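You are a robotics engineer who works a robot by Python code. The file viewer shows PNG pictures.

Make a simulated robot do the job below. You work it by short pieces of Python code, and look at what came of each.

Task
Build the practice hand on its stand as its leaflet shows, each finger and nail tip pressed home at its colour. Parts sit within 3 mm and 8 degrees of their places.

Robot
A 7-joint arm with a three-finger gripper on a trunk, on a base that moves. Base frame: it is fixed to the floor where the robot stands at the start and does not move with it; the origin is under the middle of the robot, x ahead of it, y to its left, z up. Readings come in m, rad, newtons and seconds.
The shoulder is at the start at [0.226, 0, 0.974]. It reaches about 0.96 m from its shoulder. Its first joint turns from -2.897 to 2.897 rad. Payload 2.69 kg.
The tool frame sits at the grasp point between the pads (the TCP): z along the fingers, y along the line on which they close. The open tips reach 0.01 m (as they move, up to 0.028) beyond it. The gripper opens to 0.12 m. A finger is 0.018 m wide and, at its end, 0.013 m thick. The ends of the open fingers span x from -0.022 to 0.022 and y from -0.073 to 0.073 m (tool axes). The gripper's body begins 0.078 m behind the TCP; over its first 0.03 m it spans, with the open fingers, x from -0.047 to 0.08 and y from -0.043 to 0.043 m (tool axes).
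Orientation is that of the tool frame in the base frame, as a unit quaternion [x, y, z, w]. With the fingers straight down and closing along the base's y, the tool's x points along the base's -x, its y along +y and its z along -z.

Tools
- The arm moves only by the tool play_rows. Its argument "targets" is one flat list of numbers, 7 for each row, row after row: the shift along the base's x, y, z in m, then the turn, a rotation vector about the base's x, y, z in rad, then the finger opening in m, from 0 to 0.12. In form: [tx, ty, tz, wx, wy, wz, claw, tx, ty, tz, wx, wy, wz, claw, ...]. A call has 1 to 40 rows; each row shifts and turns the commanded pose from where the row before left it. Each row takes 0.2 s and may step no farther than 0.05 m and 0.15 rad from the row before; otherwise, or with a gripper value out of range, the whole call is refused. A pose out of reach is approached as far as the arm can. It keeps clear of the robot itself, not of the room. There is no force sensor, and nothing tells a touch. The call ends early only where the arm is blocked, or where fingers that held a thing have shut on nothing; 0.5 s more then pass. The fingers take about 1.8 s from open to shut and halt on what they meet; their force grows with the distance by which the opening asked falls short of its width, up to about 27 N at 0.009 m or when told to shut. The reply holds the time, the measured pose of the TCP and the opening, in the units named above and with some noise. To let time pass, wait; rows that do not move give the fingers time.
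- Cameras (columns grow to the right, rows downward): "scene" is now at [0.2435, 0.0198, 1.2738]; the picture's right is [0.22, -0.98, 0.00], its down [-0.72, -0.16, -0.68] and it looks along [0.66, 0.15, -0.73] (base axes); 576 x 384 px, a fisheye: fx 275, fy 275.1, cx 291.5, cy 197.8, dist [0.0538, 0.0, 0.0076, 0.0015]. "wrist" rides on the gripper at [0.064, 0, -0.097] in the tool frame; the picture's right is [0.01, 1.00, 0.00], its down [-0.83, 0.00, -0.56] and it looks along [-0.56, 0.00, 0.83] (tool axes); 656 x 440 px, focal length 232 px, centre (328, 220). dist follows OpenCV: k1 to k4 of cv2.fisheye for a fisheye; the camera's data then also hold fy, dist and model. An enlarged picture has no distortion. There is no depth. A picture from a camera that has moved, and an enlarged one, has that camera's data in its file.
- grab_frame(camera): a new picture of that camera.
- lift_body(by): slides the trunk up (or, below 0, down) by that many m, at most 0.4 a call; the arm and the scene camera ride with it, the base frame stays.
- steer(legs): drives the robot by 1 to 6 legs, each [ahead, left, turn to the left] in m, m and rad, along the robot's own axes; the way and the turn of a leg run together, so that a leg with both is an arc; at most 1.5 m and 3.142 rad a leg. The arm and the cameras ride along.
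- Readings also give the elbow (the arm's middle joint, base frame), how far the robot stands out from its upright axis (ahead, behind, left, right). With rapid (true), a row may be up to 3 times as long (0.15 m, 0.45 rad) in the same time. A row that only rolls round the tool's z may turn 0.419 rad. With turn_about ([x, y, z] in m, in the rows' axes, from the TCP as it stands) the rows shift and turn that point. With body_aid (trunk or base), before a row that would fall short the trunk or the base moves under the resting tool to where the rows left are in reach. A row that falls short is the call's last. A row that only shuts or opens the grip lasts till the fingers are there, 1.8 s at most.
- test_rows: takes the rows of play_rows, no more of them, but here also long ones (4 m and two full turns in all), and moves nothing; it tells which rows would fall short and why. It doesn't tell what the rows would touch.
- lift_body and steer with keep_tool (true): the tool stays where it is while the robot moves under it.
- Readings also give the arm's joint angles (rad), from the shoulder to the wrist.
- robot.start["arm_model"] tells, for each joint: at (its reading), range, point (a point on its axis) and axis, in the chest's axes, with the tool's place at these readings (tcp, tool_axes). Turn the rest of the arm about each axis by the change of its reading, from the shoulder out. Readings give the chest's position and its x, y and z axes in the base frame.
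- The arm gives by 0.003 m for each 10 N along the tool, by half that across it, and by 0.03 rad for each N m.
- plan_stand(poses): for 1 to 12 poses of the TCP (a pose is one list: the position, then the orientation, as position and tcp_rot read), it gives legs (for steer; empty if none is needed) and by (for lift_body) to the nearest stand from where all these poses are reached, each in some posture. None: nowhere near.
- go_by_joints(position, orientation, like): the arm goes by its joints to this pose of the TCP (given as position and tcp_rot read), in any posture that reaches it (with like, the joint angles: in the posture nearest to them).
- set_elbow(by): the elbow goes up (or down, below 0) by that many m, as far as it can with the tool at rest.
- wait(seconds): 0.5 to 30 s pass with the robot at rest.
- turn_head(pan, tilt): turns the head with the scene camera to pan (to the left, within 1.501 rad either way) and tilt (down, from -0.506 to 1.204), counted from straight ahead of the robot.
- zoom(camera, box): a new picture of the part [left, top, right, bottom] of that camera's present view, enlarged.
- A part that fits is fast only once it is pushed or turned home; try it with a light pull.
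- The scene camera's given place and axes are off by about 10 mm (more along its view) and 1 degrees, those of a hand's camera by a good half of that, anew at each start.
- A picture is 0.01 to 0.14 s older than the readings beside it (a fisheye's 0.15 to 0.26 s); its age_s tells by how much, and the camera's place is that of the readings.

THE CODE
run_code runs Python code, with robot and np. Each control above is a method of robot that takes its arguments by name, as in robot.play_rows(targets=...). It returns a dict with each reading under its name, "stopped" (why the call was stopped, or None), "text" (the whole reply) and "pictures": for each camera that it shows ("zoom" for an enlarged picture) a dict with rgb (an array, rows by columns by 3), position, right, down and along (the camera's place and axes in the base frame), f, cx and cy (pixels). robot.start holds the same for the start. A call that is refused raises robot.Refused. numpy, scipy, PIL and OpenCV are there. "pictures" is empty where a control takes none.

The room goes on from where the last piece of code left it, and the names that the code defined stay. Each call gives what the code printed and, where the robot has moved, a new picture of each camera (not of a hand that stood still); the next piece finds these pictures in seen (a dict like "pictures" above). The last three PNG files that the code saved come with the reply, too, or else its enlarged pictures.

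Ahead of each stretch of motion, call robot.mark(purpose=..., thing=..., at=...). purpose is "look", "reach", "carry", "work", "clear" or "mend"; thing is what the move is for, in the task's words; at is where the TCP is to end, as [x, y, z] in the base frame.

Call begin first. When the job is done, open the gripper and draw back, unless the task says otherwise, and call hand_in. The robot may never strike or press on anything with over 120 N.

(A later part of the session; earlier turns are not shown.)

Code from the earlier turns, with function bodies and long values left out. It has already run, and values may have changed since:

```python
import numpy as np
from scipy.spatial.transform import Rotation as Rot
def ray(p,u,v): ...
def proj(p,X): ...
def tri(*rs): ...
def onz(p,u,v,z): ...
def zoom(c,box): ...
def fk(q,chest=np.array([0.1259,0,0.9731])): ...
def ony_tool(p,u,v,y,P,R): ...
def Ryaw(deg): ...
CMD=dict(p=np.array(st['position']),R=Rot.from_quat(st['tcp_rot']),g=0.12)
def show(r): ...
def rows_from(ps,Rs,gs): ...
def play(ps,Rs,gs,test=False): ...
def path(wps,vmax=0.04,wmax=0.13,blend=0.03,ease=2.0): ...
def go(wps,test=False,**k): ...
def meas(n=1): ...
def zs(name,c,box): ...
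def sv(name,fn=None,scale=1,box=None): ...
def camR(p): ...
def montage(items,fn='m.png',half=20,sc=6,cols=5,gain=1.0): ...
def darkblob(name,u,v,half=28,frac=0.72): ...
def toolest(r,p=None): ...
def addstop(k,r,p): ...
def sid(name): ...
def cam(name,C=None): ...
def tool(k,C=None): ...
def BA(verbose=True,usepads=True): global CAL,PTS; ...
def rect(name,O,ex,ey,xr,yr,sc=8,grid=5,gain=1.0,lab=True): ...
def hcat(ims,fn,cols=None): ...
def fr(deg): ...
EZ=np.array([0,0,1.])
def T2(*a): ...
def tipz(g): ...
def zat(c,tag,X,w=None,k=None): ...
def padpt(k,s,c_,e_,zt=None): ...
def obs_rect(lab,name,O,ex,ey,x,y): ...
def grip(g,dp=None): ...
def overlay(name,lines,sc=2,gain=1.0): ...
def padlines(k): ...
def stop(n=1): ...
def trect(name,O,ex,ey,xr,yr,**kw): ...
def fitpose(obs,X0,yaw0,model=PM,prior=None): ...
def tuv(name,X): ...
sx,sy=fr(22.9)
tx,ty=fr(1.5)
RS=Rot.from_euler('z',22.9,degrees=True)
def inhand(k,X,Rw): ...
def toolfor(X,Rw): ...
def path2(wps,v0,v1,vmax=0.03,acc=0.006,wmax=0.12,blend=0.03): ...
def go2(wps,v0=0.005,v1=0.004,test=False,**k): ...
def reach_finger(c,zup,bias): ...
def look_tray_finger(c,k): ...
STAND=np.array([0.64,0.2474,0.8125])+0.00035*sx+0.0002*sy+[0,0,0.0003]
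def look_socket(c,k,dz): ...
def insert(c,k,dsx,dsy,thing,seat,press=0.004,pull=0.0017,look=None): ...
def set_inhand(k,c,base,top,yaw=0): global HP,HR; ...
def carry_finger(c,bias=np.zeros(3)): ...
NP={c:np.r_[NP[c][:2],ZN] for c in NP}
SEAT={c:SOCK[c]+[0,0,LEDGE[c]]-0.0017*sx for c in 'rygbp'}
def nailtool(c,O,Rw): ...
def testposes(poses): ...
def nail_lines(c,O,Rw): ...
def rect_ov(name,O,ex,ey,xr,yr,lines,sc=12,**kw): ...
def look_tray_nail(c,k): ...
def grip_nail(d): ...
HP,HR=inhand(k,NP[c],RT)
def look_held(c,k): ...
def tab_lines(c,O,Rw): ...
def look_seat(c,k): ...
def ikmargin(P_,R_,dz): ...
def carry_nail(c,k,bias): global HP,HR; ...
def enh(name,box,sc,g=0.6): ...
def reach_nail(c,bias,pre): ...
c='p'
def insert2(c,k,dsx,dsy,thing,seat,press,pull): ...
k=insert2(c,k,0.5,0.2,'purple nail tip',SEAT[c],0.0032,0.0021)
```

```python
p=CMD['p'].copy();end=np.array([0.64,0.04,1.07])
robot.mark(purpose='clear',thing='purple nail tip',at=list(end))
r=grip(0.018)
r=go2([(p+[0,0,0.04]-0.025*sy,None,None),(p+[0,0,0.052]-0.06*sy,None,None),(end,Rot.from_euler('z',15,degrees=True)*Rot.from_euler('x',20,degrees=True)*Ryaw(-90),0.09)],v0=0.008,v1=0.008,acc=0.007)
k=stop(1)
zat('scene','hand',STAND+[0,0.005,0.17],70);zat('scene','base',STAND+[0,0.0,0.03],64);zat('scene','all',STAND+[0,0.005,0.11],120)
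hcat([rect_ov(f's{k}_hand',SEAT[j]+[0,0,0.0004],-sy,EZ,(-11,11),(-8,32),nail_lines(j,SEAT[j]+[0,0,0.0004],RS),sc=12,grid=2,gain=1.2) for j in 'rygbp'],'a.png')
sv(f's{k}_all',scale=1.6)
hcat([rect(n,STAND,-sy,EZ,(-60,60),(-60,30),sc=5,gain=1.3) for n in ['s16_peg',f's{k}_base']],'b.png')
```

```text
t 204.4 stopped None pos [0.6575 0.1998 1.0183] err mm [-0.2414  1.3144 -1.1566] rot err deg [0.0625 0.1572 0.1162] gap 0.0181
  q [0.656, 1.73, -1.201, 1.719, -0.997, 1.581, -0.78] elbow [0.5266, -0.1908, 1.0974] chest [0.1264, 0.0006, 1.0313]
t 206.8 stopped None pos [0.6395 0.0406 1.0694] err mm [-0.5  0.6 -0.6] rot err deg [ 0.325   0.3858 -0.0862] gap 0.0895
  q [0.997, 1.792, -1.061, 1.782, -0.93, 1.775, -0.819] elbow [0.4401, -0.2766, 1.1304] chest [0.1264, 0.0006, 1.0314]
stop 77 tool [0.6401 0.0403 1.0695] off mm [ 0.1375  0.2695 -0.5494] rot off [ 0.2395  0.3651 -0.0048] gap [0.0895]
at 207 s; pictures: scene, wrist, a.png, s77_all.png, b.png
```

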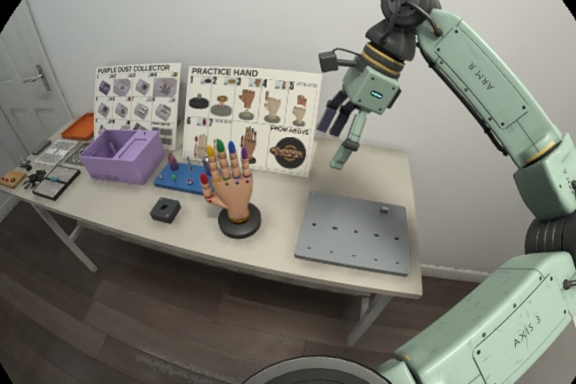

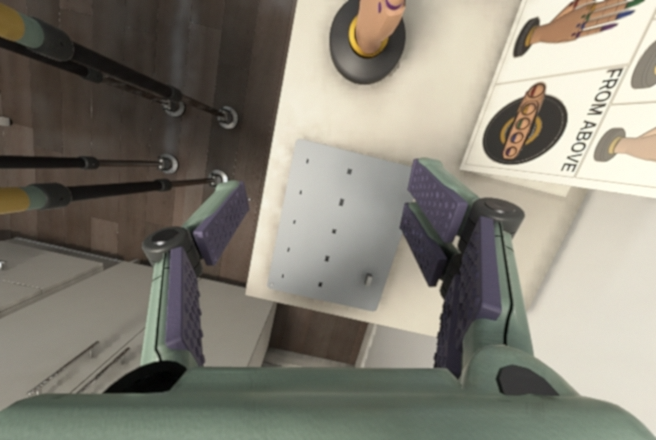

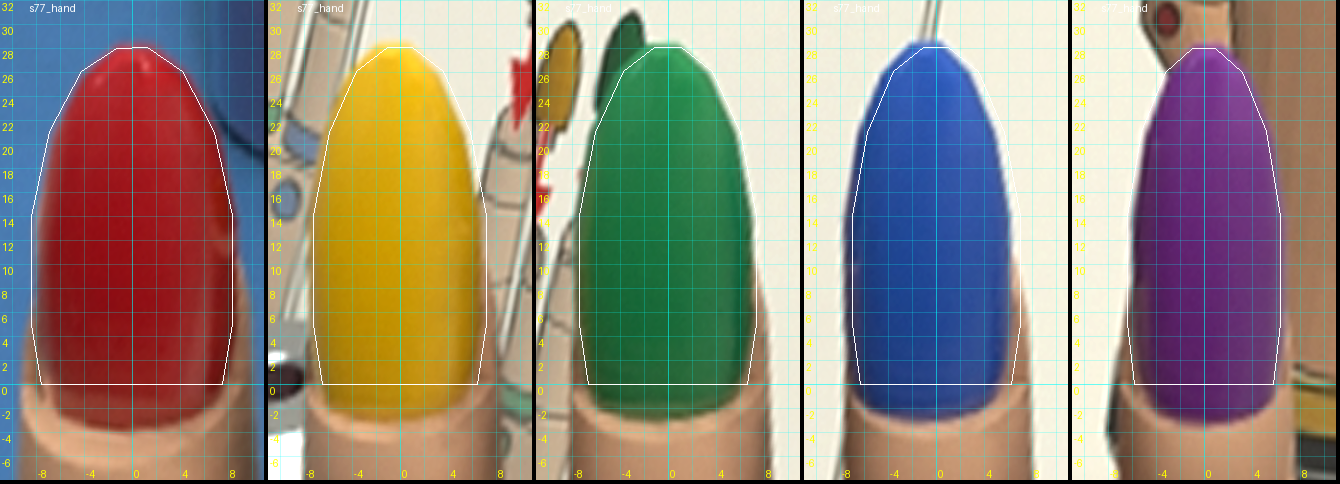

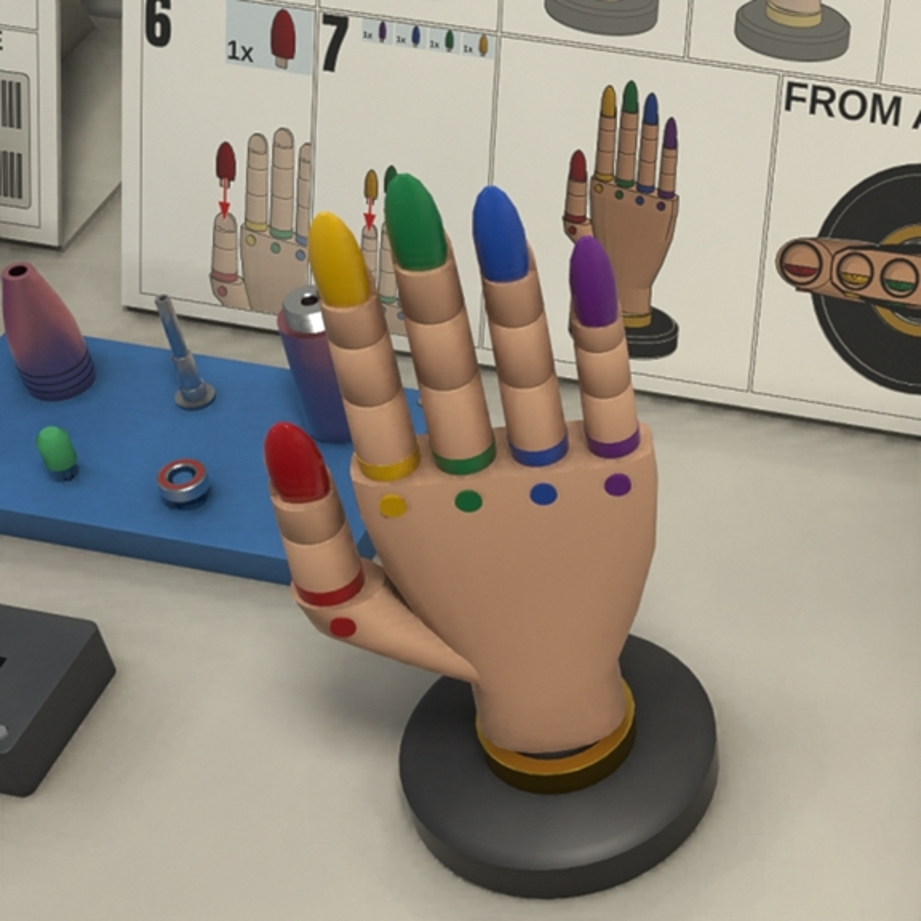

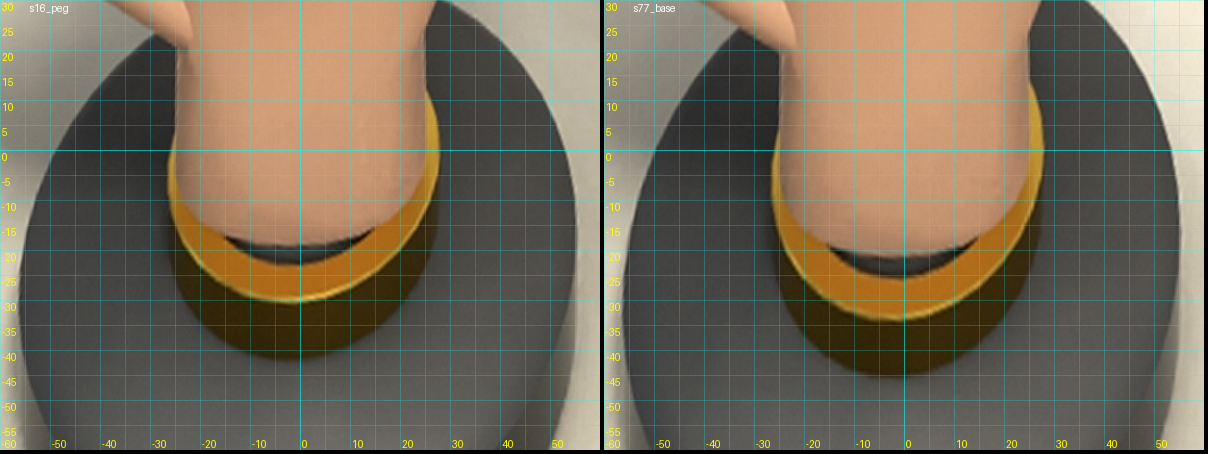

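Request:
hand_in()

```text
Handed in.
```

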